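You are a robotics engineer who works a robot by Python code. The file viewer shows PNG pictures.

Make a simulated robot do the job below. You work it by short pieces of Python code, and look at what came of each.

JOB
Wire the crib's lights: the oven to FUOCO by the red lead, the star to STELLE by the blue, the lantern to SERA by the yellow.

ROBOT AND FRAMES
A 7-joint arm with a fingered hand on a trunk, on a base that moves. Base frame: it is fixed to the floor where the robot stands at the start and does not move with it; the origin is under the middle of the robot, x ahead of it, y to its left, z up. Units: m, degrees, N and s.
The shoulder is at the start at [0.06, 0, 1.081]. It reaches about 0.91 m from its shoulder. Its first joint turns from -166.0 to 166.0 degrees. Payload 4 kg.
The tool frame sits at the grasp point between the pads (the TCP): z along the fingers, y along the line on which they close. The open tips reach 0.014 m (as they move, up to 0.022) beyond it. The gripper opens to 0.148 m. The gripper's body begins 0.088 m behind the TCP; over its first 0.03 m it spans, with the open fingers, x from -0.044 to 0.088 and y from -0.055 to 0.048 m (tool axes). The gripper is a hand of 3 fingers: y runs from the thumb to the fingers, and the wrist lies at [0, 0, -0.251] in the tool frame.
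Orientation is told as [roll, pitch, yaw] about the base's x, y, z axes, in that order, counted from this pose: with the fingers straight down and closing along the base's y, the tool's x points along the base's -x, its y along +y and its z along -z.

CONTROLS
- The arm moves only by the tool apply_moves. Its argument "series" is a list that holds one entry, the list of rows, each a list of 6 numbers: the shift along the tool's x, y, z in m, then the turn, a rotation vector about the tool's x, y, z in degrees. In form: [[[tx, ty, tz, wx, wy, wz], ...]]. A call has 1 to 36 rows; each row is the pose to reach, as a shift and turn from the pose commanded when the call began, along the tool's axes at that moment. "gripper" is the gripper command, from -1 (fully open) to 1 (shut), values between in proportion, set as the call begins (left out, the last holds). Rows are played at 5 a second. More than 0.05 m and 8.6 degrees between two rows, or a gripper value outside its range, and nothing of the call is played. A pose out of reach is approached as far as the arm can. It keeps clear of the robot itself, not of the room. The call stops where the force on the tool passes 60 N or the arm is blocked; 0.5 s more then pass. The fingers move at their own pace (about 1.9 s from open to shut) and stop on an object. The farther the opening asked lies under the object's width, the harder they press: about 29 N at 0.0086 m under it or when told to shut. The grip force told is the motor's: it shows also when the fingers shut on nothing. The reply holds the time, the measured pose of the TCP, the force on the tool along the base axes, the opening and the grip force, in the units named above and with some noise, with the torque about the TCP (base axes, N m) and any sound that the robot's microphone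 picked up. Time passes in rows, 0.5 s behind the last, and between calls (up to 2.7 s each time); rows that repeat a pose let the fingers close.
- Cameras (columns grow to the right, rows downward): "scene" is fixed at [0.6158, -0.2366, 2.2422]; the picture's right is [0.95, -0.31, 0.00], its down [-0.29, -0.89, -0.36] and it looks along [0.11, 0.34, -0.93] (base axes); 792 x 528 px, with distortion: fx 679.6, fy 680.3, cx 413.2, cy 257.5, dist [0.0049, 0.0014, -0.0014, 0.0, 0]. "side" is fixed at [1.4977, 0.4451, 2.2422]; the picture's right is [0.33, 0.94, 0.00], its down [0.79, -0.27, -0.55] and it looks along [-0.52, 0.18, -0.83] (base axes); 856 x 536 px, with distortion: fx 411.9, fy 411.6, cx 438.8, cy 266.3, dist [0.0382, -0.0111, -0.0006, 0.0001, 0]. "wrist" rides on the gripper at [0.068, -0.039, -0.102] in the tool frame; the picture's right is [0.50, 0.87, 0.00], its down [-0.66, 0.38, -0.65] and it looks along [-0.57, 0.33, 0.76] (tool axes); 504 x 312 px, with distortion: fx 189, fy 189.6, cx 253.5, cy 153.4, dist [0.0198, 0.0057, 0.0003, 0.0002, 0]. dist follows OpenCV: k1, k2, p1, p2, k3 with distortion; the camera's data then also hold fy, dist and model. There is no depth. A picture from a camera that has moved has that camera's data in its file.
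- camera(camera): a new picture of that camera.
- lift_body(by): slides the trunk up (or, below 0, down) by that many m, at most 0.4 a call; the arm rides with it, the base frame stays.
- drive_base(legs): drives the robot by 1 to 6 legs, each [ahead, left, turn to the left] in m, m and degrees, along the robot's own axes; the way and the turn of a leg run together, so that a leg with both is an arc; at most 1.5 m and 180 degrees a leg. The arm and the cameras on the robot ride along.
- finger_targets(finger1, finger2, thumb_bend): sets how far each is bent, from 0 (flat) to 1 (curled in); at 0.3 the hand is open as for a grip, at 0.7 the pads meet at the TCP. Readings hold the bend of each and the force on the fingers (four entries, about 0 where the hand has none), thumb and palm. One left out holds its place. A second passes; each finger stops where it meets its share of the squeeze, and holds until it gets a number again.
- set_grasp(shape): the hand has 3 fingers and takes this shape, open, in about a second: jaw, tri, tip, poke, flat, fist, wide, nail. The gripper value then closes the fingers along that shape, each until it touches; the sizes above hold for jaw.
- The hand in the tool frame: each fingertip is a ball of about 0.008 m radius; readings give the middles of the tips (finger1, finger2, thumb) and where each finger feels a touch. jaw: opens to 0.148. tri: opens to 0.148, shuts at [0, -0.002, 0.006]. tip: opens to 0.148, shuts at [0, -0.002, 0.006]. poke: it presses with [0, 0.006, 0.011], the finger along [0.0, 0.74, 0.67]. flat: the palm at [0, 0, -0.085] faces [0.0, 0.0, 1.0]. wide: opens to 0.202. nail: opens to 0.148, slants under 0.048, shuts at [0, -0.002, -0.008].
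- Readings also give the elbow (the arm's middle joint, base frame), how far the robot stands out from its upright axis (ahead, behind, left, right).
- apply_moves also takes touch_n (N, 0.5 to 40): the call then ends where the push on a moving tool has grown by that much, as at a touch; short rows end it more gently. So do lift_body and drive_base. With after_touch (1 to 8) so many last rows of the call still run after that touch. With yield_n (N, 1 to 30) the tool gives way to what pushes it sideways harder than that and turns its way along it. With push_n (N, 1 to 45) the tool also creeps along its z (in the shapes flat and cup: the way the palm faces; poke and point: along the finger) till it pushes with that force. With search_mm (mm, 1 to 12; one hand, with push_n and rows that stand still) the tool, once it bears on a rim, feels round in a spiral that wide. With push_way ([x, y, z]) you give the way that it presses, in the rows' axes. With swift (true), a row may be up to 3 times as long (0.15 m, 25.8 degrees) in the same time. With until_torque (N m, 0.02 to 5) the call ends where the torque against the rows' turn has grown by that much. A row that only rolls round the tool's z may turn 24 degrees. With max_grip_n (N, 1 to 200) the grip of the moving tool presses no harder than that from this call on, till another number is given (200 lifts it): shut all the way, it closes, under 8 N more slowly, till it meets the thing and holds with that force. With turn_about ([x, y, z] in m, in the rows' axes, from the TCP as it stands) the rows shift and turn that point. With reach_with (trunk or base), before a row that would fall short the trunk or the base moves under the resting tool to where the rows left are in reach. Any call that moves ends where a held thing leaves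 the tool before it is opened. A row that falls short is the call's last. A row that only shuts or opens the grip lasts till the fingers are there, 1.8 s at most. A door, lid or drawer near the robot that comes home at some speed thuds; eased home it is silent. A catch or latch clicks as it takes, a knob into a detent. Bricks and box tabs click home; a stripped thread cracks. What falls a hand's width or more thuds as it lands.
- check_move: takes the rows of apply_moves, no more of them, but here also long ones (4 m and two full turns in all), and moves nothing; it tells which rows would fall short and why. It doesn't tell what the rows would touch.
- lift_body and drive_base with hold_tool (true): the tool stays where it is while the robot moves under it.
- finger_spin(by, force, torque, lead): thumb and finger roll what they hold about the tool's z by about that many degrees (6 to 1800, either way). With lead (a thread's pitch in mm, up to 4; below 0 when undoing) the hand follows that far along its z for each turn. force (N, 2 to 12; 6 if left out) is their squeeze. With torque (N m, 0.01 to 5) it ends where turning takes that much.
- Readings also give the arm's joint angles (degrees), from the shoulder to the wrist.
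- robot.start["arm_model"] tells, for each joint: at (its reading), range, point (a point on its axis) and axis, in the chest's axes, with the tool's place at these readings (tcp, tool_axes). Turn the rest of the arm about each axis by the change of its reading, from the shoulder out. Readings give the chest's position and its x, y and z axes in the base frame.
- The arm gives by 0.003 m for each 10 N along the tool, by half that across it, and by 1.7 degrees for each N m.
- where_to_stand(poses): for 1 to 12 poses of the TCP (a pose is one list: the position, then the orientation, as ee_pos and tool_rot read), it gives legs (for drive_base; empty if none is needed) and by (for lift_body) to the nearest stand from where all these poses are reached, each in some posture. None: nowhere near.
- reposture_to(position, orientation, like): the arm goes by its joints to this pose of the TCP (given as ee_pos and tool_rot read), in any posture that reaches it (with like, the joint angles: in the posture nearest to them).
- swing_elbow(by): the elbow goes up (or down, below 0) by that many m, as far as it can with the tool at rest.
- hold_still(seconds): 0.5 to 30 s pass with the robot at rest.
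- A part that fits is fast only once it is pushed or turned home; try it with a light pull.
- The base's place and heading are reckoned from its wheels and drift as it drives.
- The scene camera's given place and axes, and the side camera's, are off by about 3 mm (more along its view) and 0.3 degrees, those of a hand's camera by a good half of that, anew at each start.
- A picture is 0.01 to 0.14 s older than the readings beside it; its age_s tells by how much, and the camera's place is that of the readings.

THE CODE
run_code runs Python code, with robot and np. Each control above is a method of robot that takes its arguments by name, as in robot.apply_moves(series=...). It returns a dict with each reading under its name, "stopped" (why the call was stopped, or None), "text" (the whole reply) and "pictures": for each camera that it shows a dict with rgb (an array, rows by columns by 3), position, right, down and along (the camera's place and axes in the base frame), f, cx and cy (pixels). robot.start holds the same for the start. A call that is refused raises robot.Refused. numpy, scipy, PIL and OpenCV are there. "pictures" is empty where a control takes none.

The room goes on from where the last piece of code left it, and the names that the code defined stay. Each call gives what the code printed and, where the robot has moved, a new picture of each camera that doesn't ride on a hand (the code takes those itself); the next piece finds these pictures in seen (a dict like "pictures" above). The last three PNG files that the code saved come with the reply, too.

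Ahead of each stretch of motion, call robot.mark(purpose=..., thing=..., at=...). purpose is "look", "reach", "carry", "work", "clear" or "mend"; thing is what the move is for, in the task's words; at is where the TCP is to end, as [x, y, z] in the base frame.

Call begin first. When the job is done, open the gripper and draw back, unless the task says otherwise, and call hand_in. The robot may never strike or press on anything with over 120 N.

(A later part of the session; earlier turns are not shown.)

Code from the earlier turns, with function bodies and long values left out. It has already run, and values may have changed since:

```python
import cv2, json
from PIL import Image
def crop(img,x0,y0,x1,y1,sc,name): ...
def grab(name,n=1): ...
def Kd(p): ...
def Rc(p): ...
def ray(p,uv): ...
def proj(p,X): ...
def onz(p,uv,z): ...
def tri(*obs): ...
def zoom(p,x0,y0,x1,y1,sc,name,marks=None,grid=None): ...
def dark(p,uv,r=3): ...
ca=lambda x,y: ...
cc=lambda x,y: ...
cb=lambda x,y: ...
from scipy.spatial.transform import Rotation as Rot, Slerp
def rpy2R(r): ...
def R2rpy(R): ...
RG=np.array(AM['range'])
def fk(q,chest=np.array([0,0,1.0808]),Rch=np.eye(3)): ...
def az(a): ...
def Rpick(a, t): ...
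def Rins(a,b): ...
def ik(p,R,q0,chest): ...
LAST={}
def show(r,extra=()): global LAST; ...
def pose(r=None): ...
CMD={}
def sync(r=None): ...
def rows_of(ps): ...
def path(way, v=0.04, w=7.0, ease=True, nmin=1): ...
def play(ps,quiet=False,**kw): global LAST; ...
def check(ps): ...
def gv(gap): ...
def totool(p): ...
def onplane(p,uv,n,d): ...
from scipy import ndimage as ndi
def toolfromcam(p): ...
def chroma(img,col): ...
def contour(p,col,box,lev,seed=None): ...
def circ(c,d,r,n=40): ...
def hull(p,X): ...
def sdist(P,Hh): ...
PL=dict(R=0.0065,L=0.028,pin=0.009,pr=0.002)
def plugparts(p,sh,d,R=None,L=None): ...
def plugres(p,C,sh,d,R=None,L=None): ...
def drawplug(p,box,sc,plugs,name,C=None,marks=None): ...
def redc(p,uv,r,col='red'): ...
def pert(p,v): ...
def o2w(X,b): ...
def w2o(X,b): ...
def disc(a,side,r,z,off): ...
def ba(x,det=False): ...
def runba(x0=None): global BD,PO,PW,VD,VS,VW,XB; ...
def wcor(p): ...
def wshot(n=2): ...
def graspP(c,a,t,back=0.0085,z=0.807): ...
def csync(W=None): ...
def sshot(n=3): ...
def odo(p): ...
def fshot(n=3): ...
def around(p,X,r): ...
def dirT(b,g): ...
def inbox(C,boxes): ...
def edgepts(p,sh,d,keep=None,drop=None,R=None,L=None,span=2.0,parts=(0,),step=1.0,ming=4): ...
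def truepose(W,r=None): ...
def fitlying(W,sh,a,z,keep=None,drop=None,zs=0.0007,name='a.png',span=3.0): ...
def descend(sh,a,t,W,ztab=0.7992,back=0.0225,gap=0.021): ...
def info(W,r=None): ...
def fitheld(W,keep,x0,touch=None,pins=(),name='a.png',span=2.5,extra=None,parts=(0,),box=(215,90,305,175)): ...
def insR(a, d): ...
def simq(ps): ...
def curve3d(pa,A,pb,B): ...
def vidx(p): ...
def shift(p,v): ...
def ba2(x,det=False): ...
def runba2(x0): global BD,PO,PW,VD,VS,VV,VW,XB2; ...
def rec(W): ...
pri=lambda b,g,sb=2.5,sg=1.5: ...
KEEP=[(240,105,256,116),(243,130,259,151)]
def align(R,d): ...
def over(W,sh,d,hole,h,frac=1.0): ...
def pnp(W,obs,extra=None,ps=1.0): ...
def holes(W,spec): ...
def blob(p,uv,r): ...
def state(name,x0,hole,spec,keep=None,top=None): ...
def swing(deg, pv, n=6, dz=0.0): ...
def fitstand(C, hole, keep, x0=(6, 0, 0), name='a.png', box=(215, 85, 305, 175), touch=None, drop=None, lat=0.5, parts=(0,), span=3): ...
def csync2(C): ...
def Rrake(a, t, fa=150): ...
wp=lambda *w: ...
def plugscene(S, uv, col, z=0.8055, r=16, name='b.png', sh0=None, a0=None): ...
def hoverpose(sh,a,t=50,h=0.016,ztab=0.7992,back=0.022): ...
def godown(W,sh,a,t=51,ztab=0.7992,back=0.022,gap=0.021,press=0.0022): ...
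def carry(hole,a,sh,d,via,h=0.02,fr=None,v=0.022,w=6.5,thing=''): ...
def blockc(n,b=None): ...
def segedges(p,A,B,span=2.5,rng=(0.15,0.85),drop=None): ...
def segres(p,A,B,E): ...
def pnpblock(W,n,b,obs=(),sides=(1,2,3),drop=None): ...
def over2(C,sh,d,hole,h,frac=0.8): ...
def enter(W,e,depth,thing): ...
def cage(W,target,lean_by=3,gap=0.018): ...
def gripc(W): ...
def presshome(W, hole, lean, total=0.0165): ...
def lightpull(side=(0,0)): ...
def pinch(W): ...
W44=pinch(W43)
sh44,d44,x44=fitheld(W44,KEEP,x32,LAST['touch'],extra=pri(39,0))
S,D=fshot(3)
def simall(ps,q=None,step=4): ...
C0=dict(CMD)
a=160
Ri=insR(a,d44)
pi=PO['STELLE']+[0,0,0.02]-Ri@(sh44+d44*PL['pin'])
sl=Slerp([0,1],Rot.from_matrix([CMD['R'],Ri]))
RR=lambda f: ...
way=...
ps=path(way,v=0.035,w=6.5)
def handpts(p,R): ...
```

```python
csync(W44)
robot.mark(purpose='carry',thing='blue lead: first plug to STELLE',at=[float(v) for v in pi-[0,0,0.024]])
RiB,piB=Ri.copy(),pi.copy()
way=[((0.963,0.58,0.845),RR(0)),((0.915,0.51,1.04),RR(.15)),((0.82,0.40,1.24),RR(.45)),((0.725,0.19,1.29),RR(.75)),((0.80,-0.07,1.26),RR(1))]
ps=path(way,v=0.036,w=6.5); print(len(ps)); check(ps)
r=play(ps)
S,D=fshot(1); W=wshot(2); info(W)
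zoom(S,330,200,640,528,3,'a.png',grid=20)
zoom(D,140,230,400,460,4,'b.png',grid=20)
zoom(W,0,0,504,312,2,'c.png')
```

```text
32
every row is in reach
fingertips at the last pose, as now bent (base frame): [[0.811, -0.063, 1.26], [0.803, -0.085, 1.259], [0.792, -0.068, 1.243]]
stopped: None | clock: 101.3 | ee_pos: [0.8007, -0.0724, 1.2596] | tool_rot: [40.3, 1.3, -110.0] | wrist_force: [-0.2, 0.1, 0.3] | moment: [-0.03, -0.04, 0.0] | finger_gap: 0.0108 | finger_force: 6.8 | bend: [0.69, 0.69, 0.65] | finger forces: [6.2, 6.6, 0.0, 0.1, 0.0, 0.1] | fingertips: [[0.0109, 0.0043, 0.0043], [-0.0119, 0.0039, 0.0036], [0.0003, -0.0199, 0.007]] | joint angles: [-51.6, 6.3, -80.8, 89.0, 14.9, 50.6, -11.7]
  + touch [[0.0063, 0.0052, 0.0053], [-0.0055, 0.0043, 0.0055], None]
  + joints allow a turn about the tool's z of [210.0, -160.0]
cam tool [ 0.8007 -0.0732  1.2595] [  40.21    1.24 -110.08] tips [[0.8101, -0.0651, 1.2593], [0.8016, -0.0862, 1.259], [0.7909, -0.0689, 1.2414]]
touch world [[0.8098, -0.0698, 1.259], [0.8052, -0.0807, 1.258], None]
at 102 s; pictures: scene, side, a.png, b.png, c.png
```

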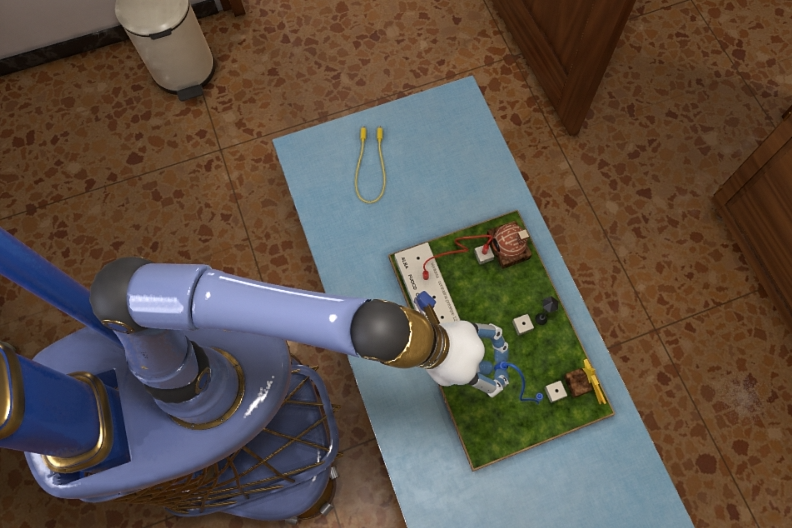

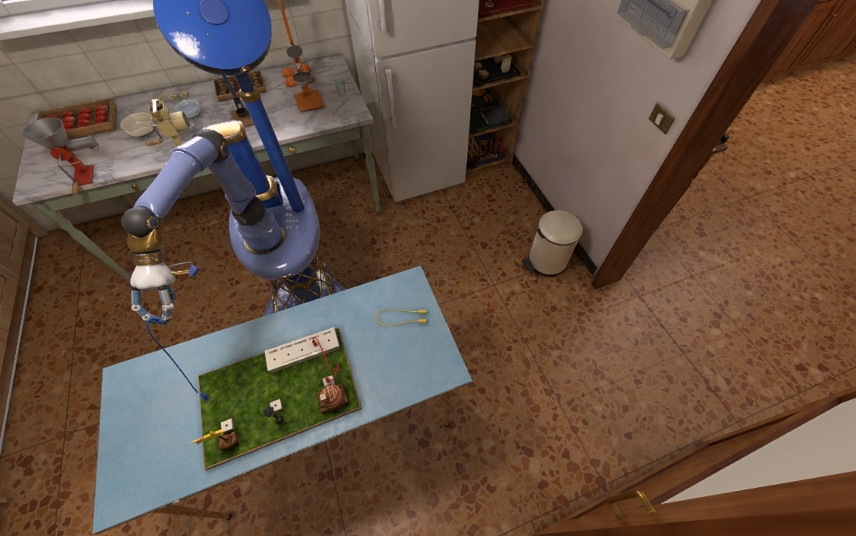

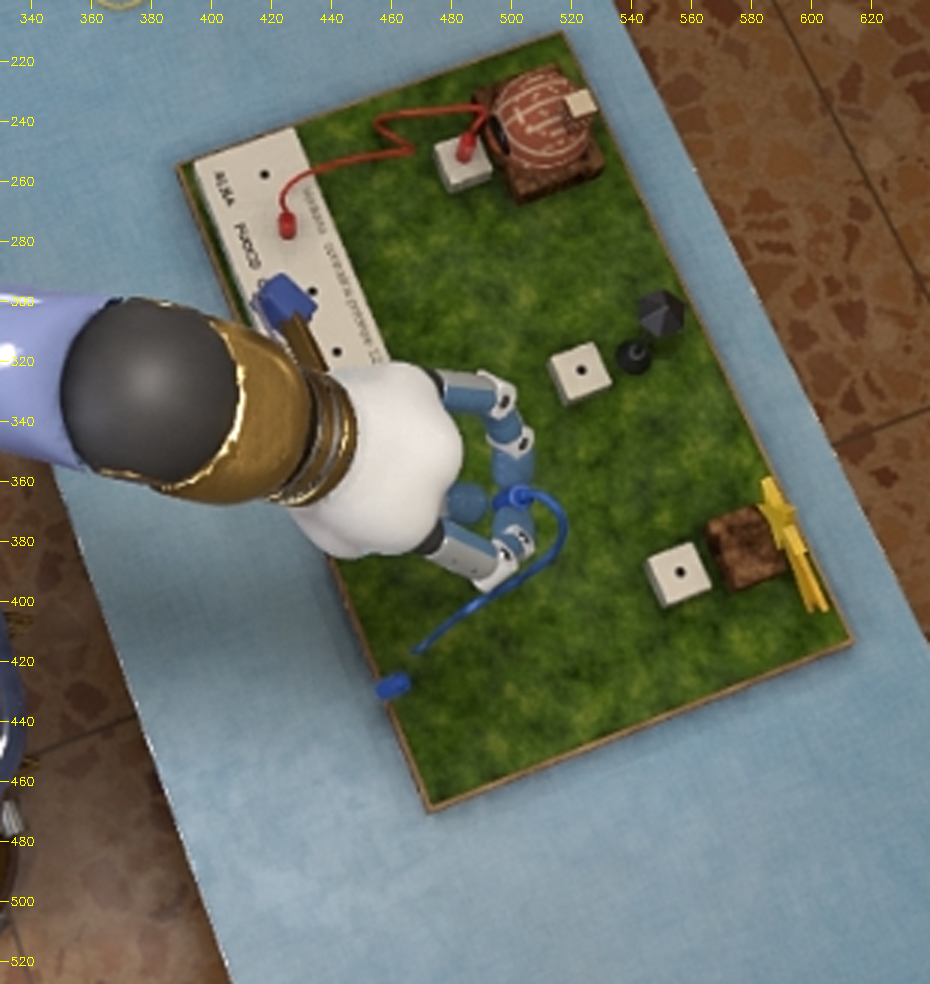

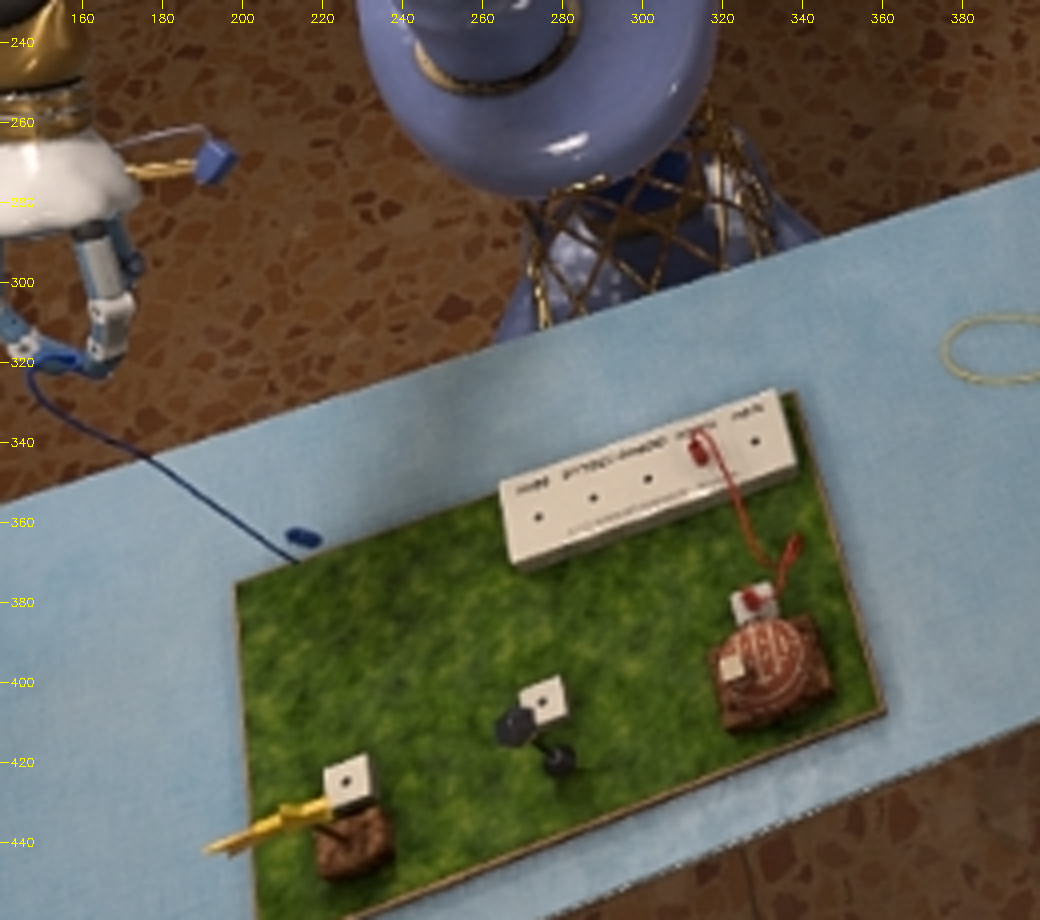

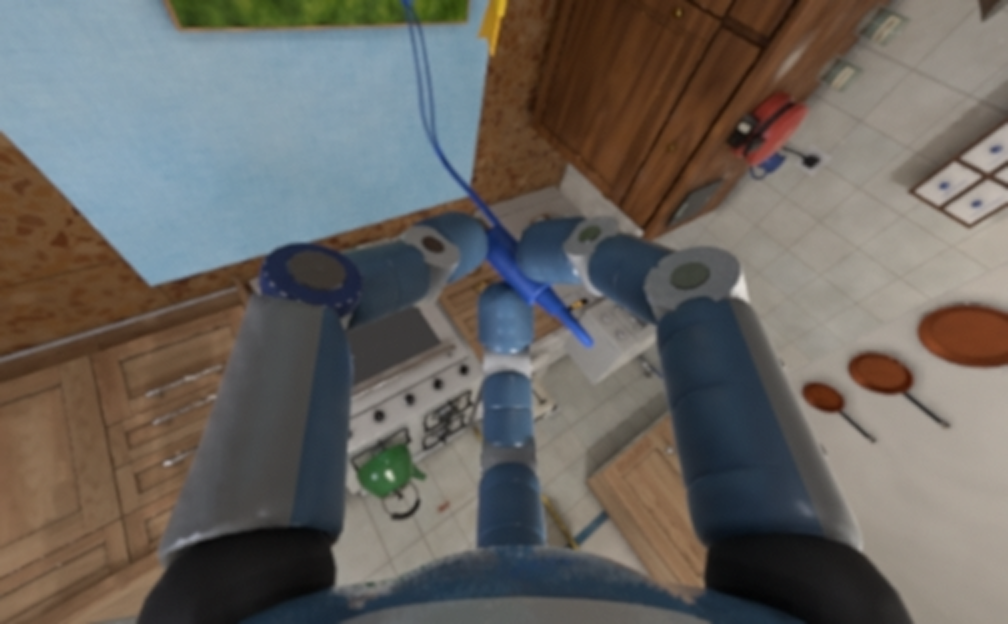

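```python
ims=[];ims2=[]
for i in range(4):
    S,D=fshot(1); ims.append(zoom(S,440,340,600,470,3,None)); ims2.append(zoom(D,130,300,260,430,3,None))
Image.fromarray(np.vstack([np.hstack(ims[:2]),np.hstack(ims[2:])])).save('a.png')
Image.fromarray(np.vstack([np.hstack(ims2[:2]),np.hstack(ims2[2:])])).save('b.png')
```

```text
at 106 s; pictures: a.png, b.png
```

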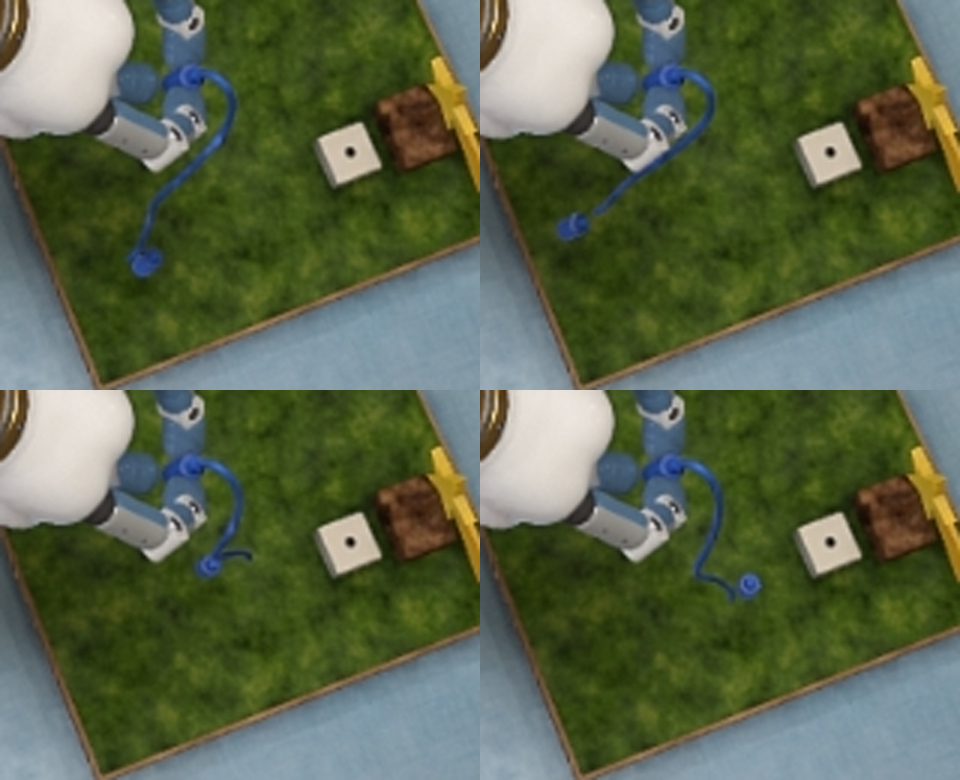

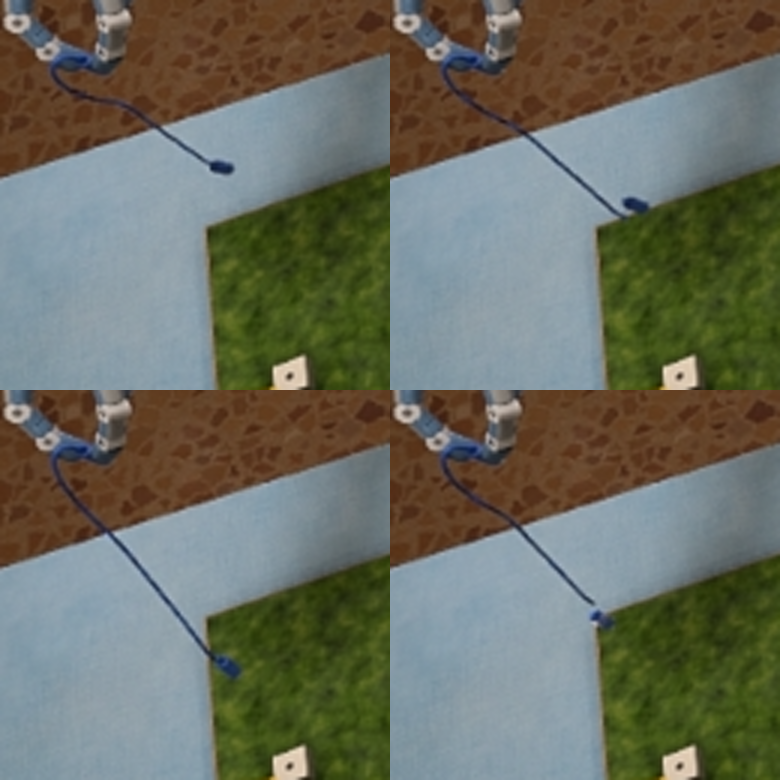

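```python
def findplug(P,box,col='blue',thr=0.35,mask=None):
    x0,y0,x1,y1=box; c=chroma(P['rgb'],col)[y0:y1,x0:x1].copy(); c=np.clip(c,0,0.8)
    g=ndi.gaussian_filter(c,2.0); y,x=np.unravel_index(g.argmax(),g.shape); return np.array([x+x0,y+y0],float),g.max()
A=[];B=[]
for i in range(14):
    S,D=fshot(1); A.append(findplug(S,(455,392,560,460))[0]); B.append(findplug(D,(185,340,240,410))[0])
A=np.array(A);B=np.array(B); print(np.c_[A,B])
print(tri((S,A.mean(0)),(D,B.mean(0))))
ims=[zoom(S,440,340,600,470,3,None),zoom(D,130,300,260,430,3,None)]
Image.fromarray(np.hstack(ims)).save('a.png')
```

```text
[[473. 418. 206. 365.]
 [502. 410. 204. 384.]
 [524. 403. 205. 382.]
 [487. 414. 206. 359.]
 [478. 418. 204. 370.]
 [516. 407. 204. 387.]
 [512. 406. 207. 372.]
 [482. 414. 205. 361.]
 [493. 415. 203. 379.]
 [520. 405. 206. 383.]
 [503. 407. 207. 368.]
 [479. 418. 204. 367.]
 [501. 414. 203. 382.]
 [516. 404. 207. 379.]]
(array([ 0.83592353, -0.10469235,  0.94216088]), [0.0005511207167252948, 0.0005511207167253574])
at 113 s; pictures: a.png
```

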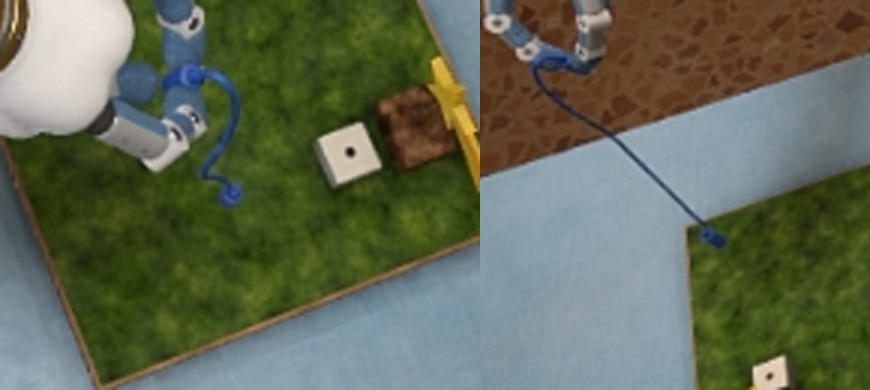

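```python
A=[]
for i in range(44):
    S,D=fshot(1); A.append(findplug(S,(455,392,560,460))[0])
A=np.array(A); print(A[-10:].T)
W=wshot(2); csync(W)
way=[((0.813,-0.108,1.19),RiB),((0.815,-0.108,1.148),RiB),((0.812,-0.03,1.122),RiB),((0.806,0.06,1.075),RiB),((0.801,0.122,0.99),RiB),(piB+[0,0,0.004],RiB)]
ps=path(way,v=0.018,w=6.5); print(len(ps)); check(ps)
r=play(ps)
S,D=fshot(2); W=wshot(4); info(W)
zoom(S,330,200,640,528,3,'a.png',grid=20)
zoom(D,170,270,400,460,4,'b.png',grid=20)
zoom(W,0,0,504,312,2,'c.png',marks=[proj(W,PO[n])[0] for n in ['STELLE','SERA','lantern','star']])
```

```text
[[490. 489. 503. 505. 492. 491. 501. 504. 494. 491.]
 [405. 408. 416. 414. 406. 408. 415. 414. 408. 407.]]
33
every row is in reach
fingertips at the last pose, as now bent (base frame): [[0.807, 0.14, 0.899], [0.799, 0.118, 0.899], [0.788, 0.135, 0.882]]
stopped: None | clock: 137.1 | ee_pos: [0.7977, 0.1323, 0.8987] | tool_rot: [39.7, 1.1, -109.7] | wrist_force: [-0.6, -0.4, 0.5] | moment: [-0.04, -0.05, -0.03] | finger_gap: 0.0108 | finger_force: 5.8 | bend: [0.69, 0.69, 0.65] | finger forces: [5.6, 5.6, 0.1, 0.0, 0.0, 0.1] | fingertips: [[0.011, 0.0044, 0.003], [-0.0109, 0.0045, 0.0035], [0.0003, -0.0199, 0.007]] | joint angles: [-38.4, 28.8, -31.8, 130.6, 29.2, -11.6, 4.1]
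  + touch [[0.007, 0.0059, 0.005], [-0.0065, 0.0056, 0.0067], None]
  + joints allow a turn about the tool's z of [280.0, -320.0]
cam tool [0.7962 0.1333 0.8961] [  39.74    1.26 -109.57] tips [[0.8049, 0.1418, 0.8969], [0.798, 0.1211, 0.8961], [0.7863, 0.1375, 0.878]]
touch world [[0.8059, 0.1373, 0.8962], [0.8022, 0.1243, 0.8944], None]
at 137 s; pictures: scene, side, a.png, b.png, c.png
```

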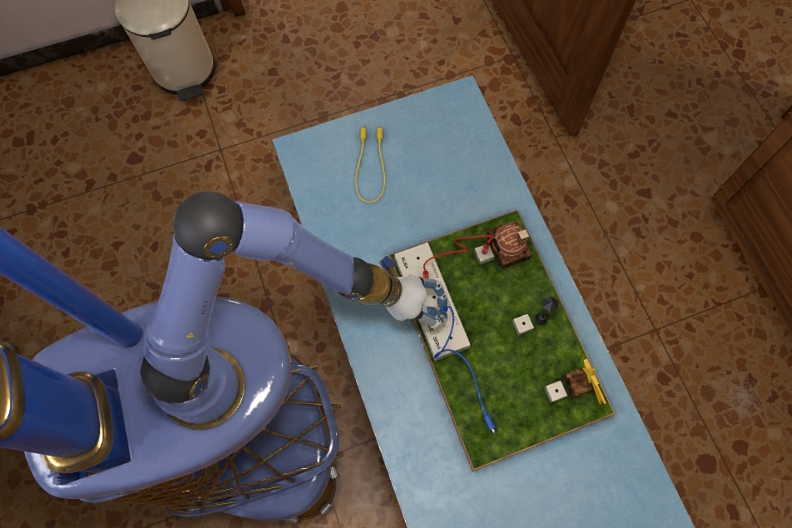

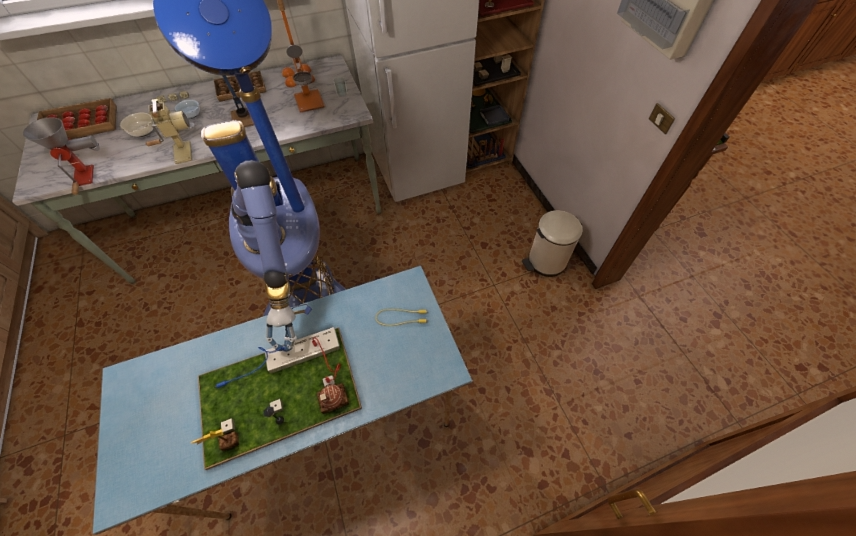

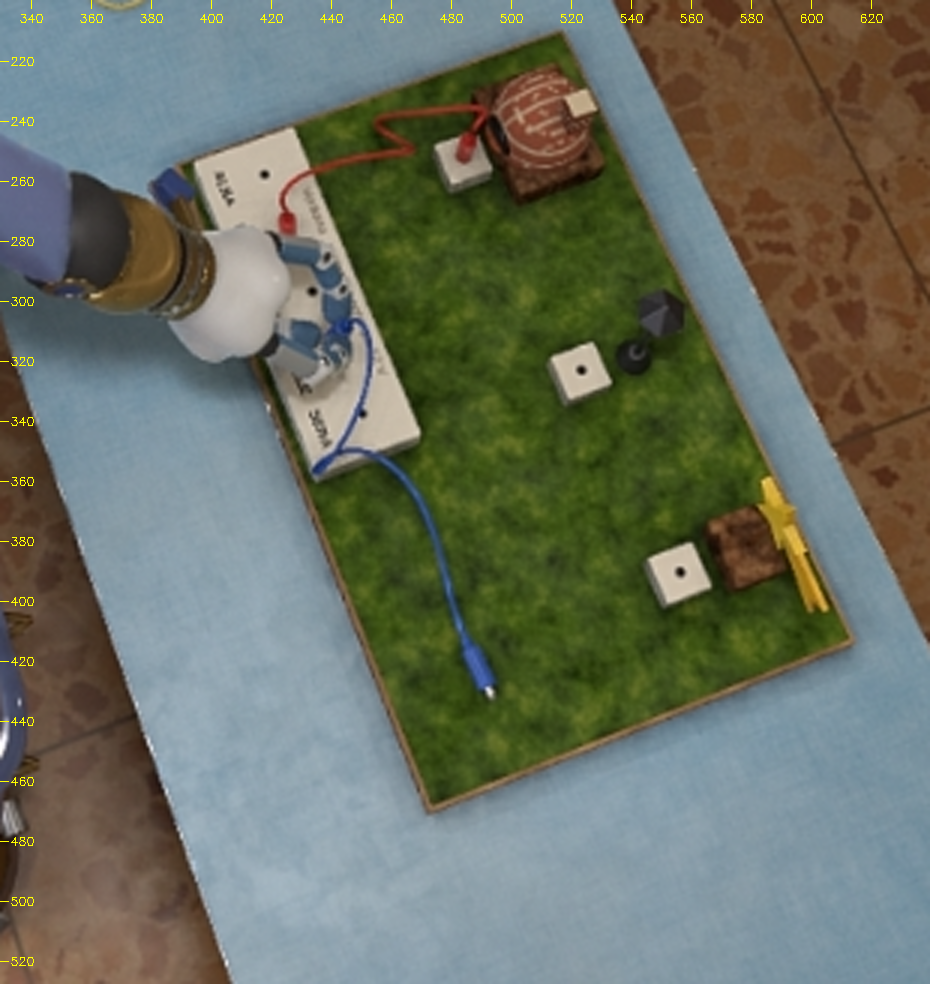

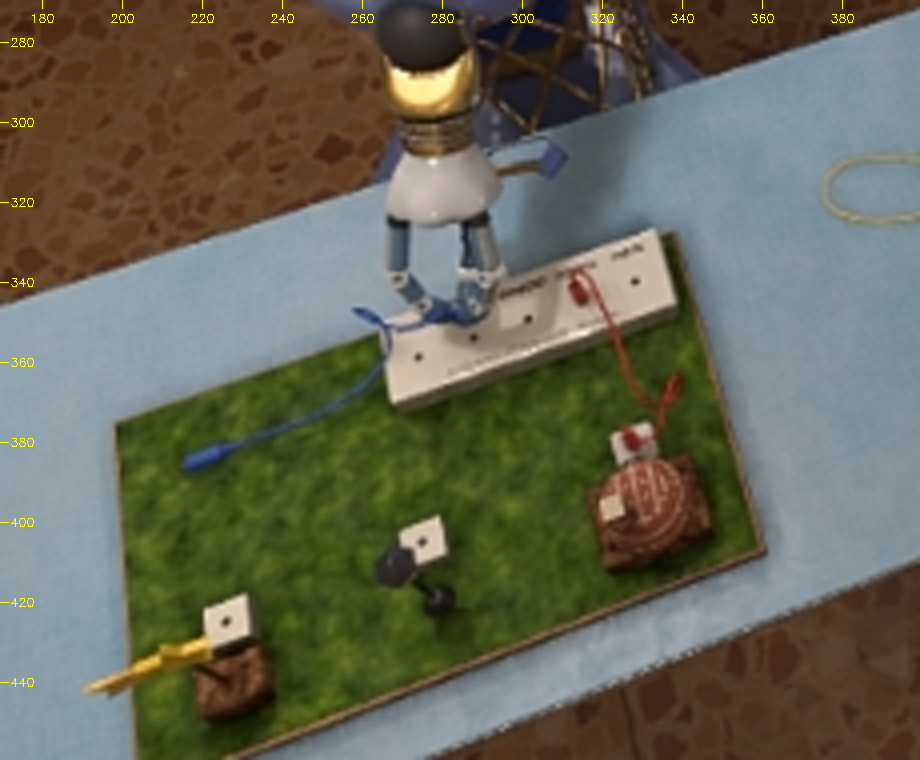

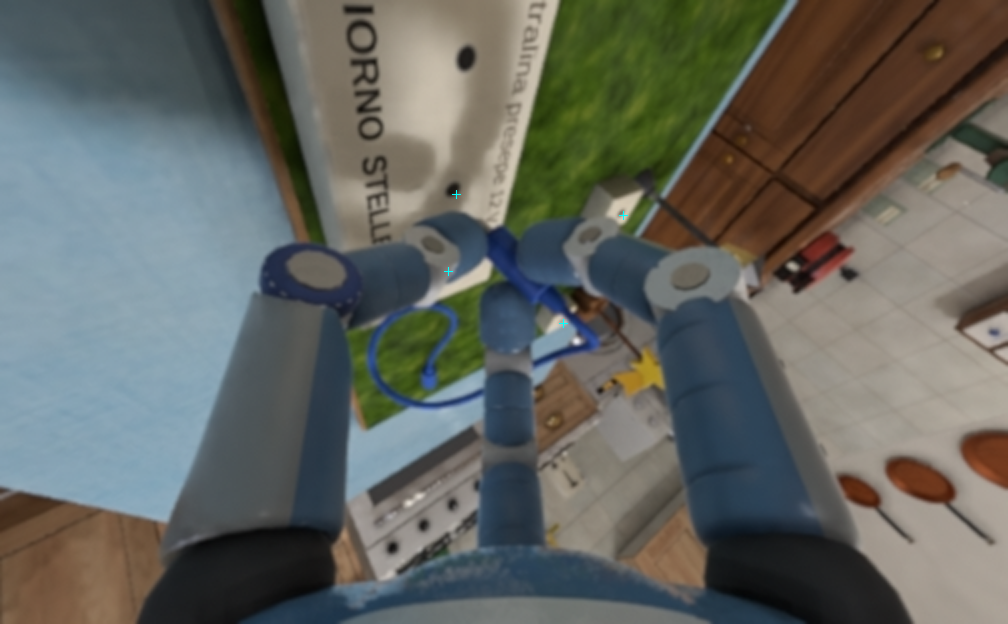

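```python
print(KEEP)
W46=W
sh,d,x=fitheld(W,KEEP,x44,LAST['touch'],extra=pri(39,0))
sh46,d46,x46=sh,d,x
ob=holes(W,[('GIORNO',8,0.25,(-1,-2)),('STELLE',5,0.25,(-1,-2)),('lantern',2,0.5,(0,0))]); print(ob)
C=pnp(W,ob); print(C['tp'],C['tp']+C['tR']@(sh+d*.009)-PO['STELLE'],C['tR']@d)
zoom(W,190,10,340,140,7,'b.png',marks=[proj(C,PO[n])[0] for n in ['STELLE','GIORNO','lantern']])
```

```text
[(240, 105, 256, 116), (243, 130, 259, 151)]
held [-0.  -8.6 20.3 50.9 -1.6] sd [0.8 0.6 1.5 4.  1.8] cost 11.9 n 30 touch from shoulder [21.0, 19.4] pin tip [ -0.3 -15.6  25.9]
[('GIORNO', array([232.843592  ,  28.64776602]), 0.25), ('STELLE', array([225.91230366,  94.36125654]), 0.25), ('lantern', array([309.98046252, 105.99880383]), 0.5)]
pnp [ 0.5  -0.97  1.72 -0.07 -0.06  0.02] sd [0.38 0.32 0.51] cost 3.2
[0.79683417 0.13225239 0.89801424] [-0.00442756  0.00306329  0.0229688 ] [-0.18405474  0.05726554 -0.98123289]
at 137 s; pictures: a.png, b.png
```

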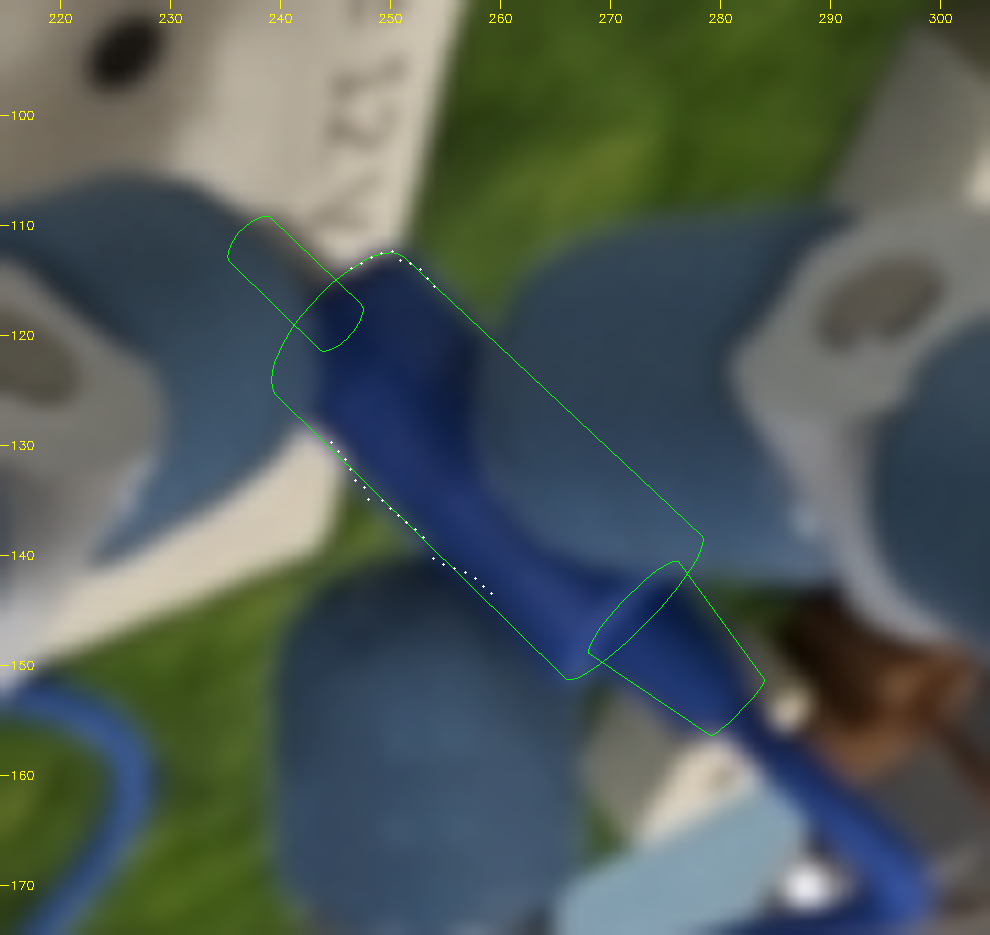

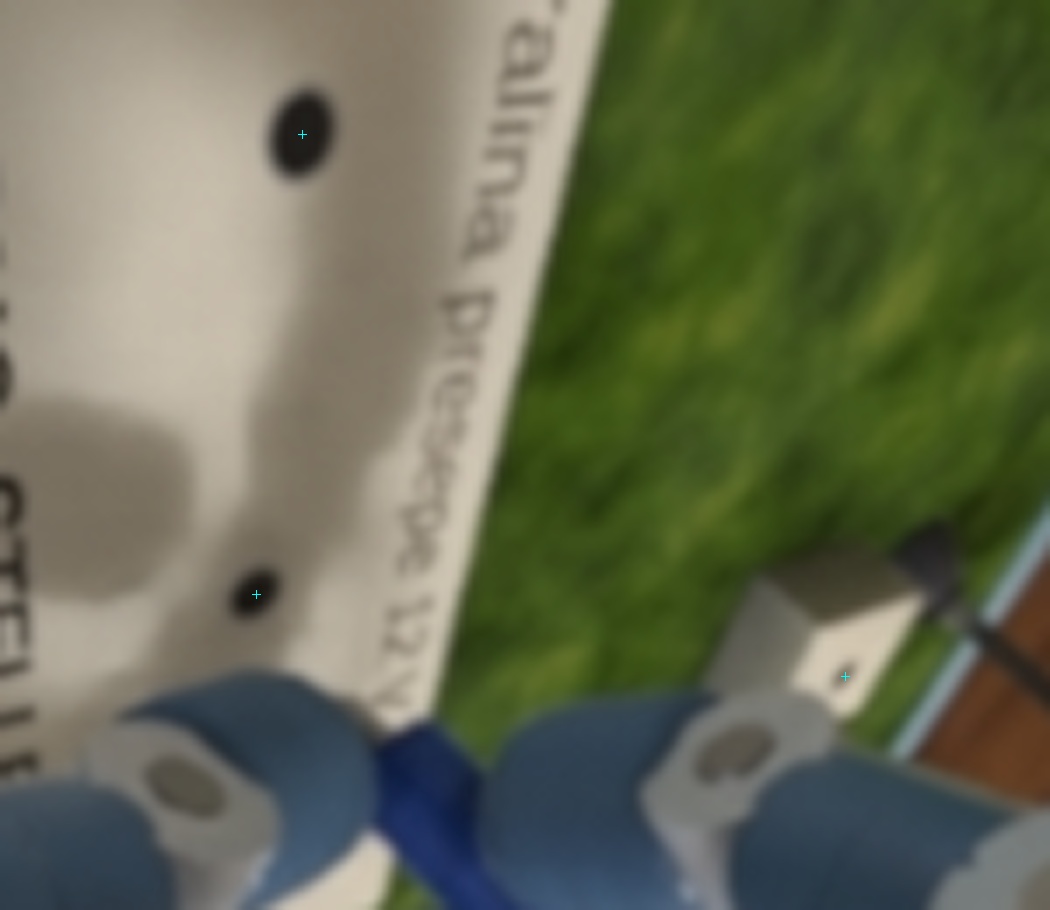

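```python
box=(225,100,305,175)
drawplug(totool(W44),box,8,[(sh44,d44)],'t1.png',None); drawplug(totool(W46),box,8,[(sh44,d44)],'t2.png',None)
def gam(p):
    q=dict(p); q['rgb']=(255*(p['rgb']/255.)**0.6).astype(np.uint8); return q
i1=zoom(gam(W44),*box,8,None); i2=zoom(gam(W46),*box,8,None)
Image.fromarray(np.vstack([np.hstack([np.array(Image.open('t1.png')),np.array(Image.open('t2.png'))]),np.hstack([i1,i2])])).save('a.png')
import os; os.remove('t1.png'); os.remove('t2.png')
print(PL)
```

```text
{'R': 0.00615, 'L': 0.0273, 'pin': 0.009, 'pr': 0.002}
at 137 s; pictures: a.png
```

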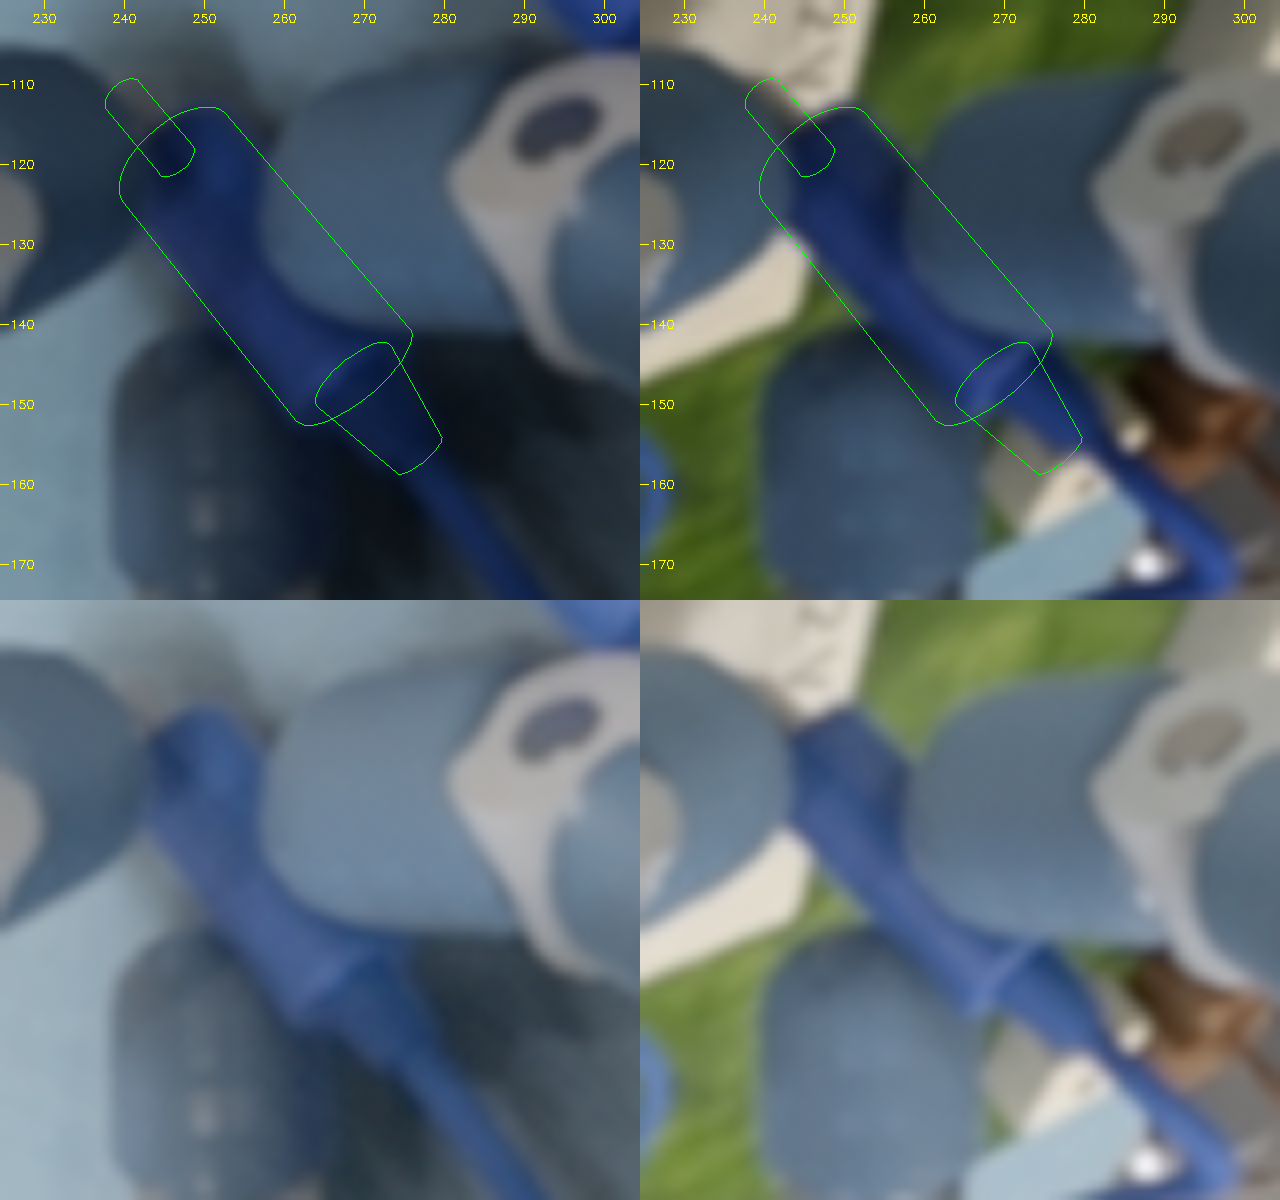

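```python
K2=[(245,105,257,118),(243,128,253,140),(269,150,279,158),(277,142,284,151)]
sh,d,x=fitheld(W46,K2,x46,LAST['touch'],extra=pri(47,0,6,1.5),parts=(0,1),span=1.5)
sh46,d46,x46=sh,d,x
T=totool(W46); hs=plugparts(T,sh,d)
im=zoom(W46,228,100,262,128,28,None,grid=2)
for h in hs: cv2.polylines(im,[(((h-[228,100])+.5)*28).astype(np.int32)],True,(0,255,0),1)
Image.fromarray(im).save('b.png')
print(C['tp']+C['tR']@(sh+d*.009)-PO['STELLE'],C['tR']@d)
```

```text
held [ 0.3 -8.6 20.1 50.  -0.5] sd [0.5 0.4 0.8 2.2 1.2] cost 4.7 n 48 touch from shoulder [20.8, 19.4] pin tip [  0.2 -15.5  25.8]
[-0.00426499  0.00347865  0.02308652] [-0.1624359   0.07135942 -0.98412224]
at 137 s; pictures: a.png, b.png
```

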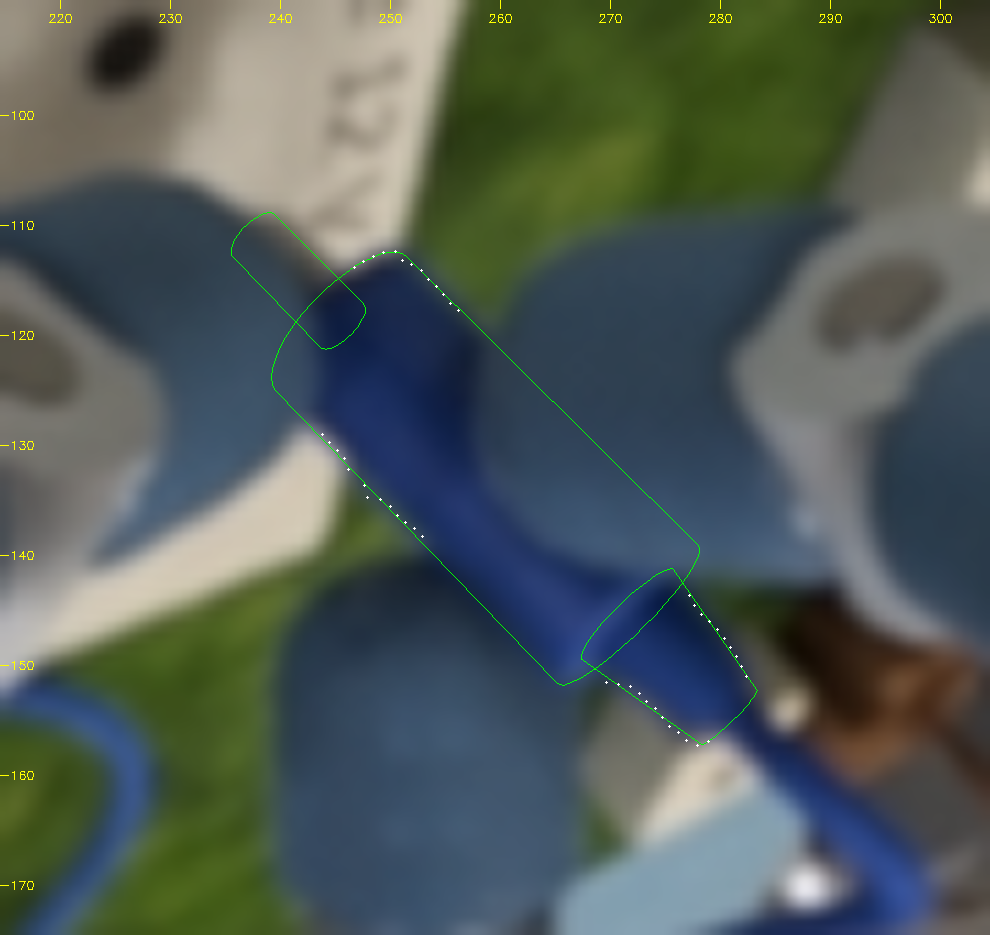

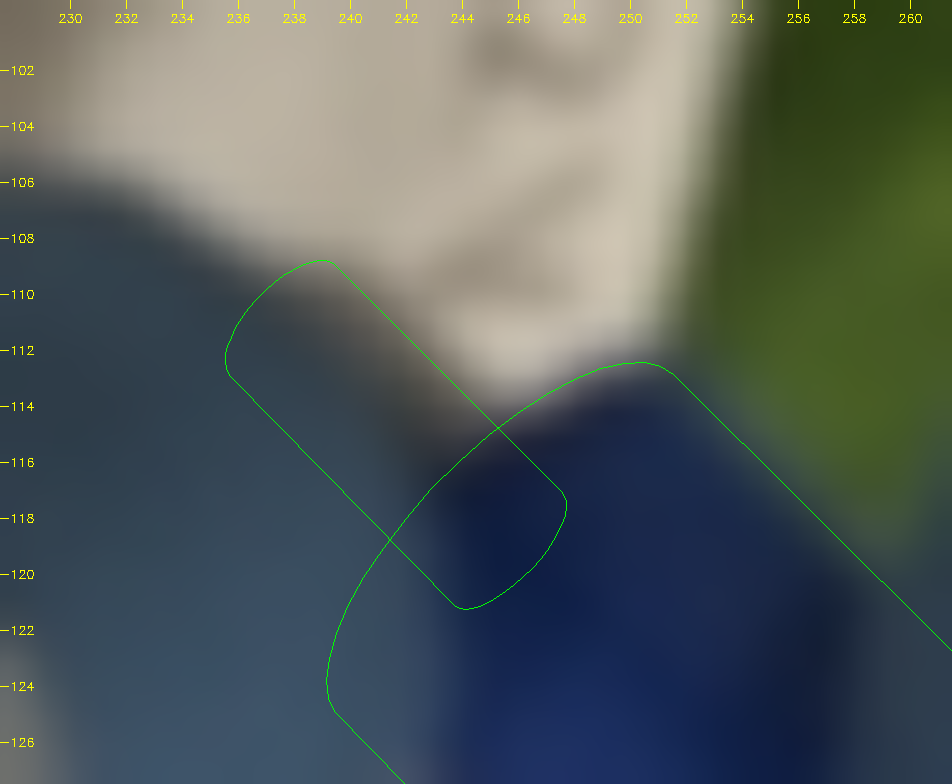

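```python
csync2(C)
Rv=insR(160,d46); CMD_R=CMD['R'].copy()
ax=Rv[:,0]; cand=[Rot.from_rotvec(ax*np.radians(s*13)).as_matrix()@Rv for s in (1,-1)]; R=min(cand,key=lambda M:M[2,2])
print('lean',np.degrees(np.arccos(-R[2,2])),'plug',R@d46)
p=PO['STELLE']+[0,0,0.004]-R@(sh46+d46*.009)
print('thumb over strip',(p+R@np.array(LAST['fingertips'][2]))[2]-0.008-PO['STELLE'][2])
r=play(path([(p,R)],v=0.006,w=1.5))
W=wshot(2); W47=W
sh,d,x=fitheld(W,[(245,105,257,118),(243,128,253,140)]+K2[2:],x46,LAST['touch'],extra=pri(50,-.5,3,1.2),parts=(0,1),span=1.5)
zoom(W,190,20,340,170,6,'b.png',marks=[proj(W,PO[n])[0] for n in ['STELLE','GIORNO','lantern','SERA']])
ob=holes(W,[('GIORNO',8,0.25,(0,0))]); print(ob)
C=pnp(W,ob); print(C['tp'],C['tp']+C['tR']@(sh+d*.009)-PO['STELLE'],C['tR']@d)
```

```text
lean 37.01512196384457 plug [-0.21144817  0.07674278 -0.9743717 ]
thumb over strip 0.008391029876324896
stopped: None | clock: 138.1 | ee_pos: [0.804, 0.1282, 0.8826] | tool_rot: [37.2, 0.3, -110.1] | wrist_force: [0.1, 0.4, -0.5] | moment: [-0.01, 0.02, -0.01] | finger_gap: 0.0108 | finger_force: 5.9 | bend: [0.69, 0.69, 0.65] | finger forces: [5.6, 5.5, 0.0, 0.0, 0.0, 0.0] | fingertips: [[0.011, 0.0044, 0.003], [-0.0109, 0.0045, 0.0035], [0.0003, -0.0199, 0.007]] | joint angles: [-35.5, 31.7, -30.1, 127.6, 28.6, -8.9, 4.5]
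  + touch [[0.0062, 0.0061, 0.0046], [-0.0067, 0.0062, 0.0059], None]
  + joints allow a turn about the tool's z of [220.0, -320.0]
held [-0.1 -8.3 21.  49.8 -0.5] sd [0.5 0.4 0.8 1.6 0.9] cost 3.7 n 50 touch from shoulder [21.6, 20.8] pin tip [ -0.2 -15.2  26.8]
[('GIORNO', array([243.31241611,  35.96727069]), 0.25)]
pnp [ 0.   -0.61  0.3  -0.01 -0.   -0.01] sd [0.57 0.43 0.78] cost 0.2
[0.80269843 0.12800777 0.88071124] [ 0.00085026 -0.0013992   0.00500362] [-0.20490367  0.07308213 -0.97603677]
at 138 s; pictures: scene, side, a.png, b.png
```

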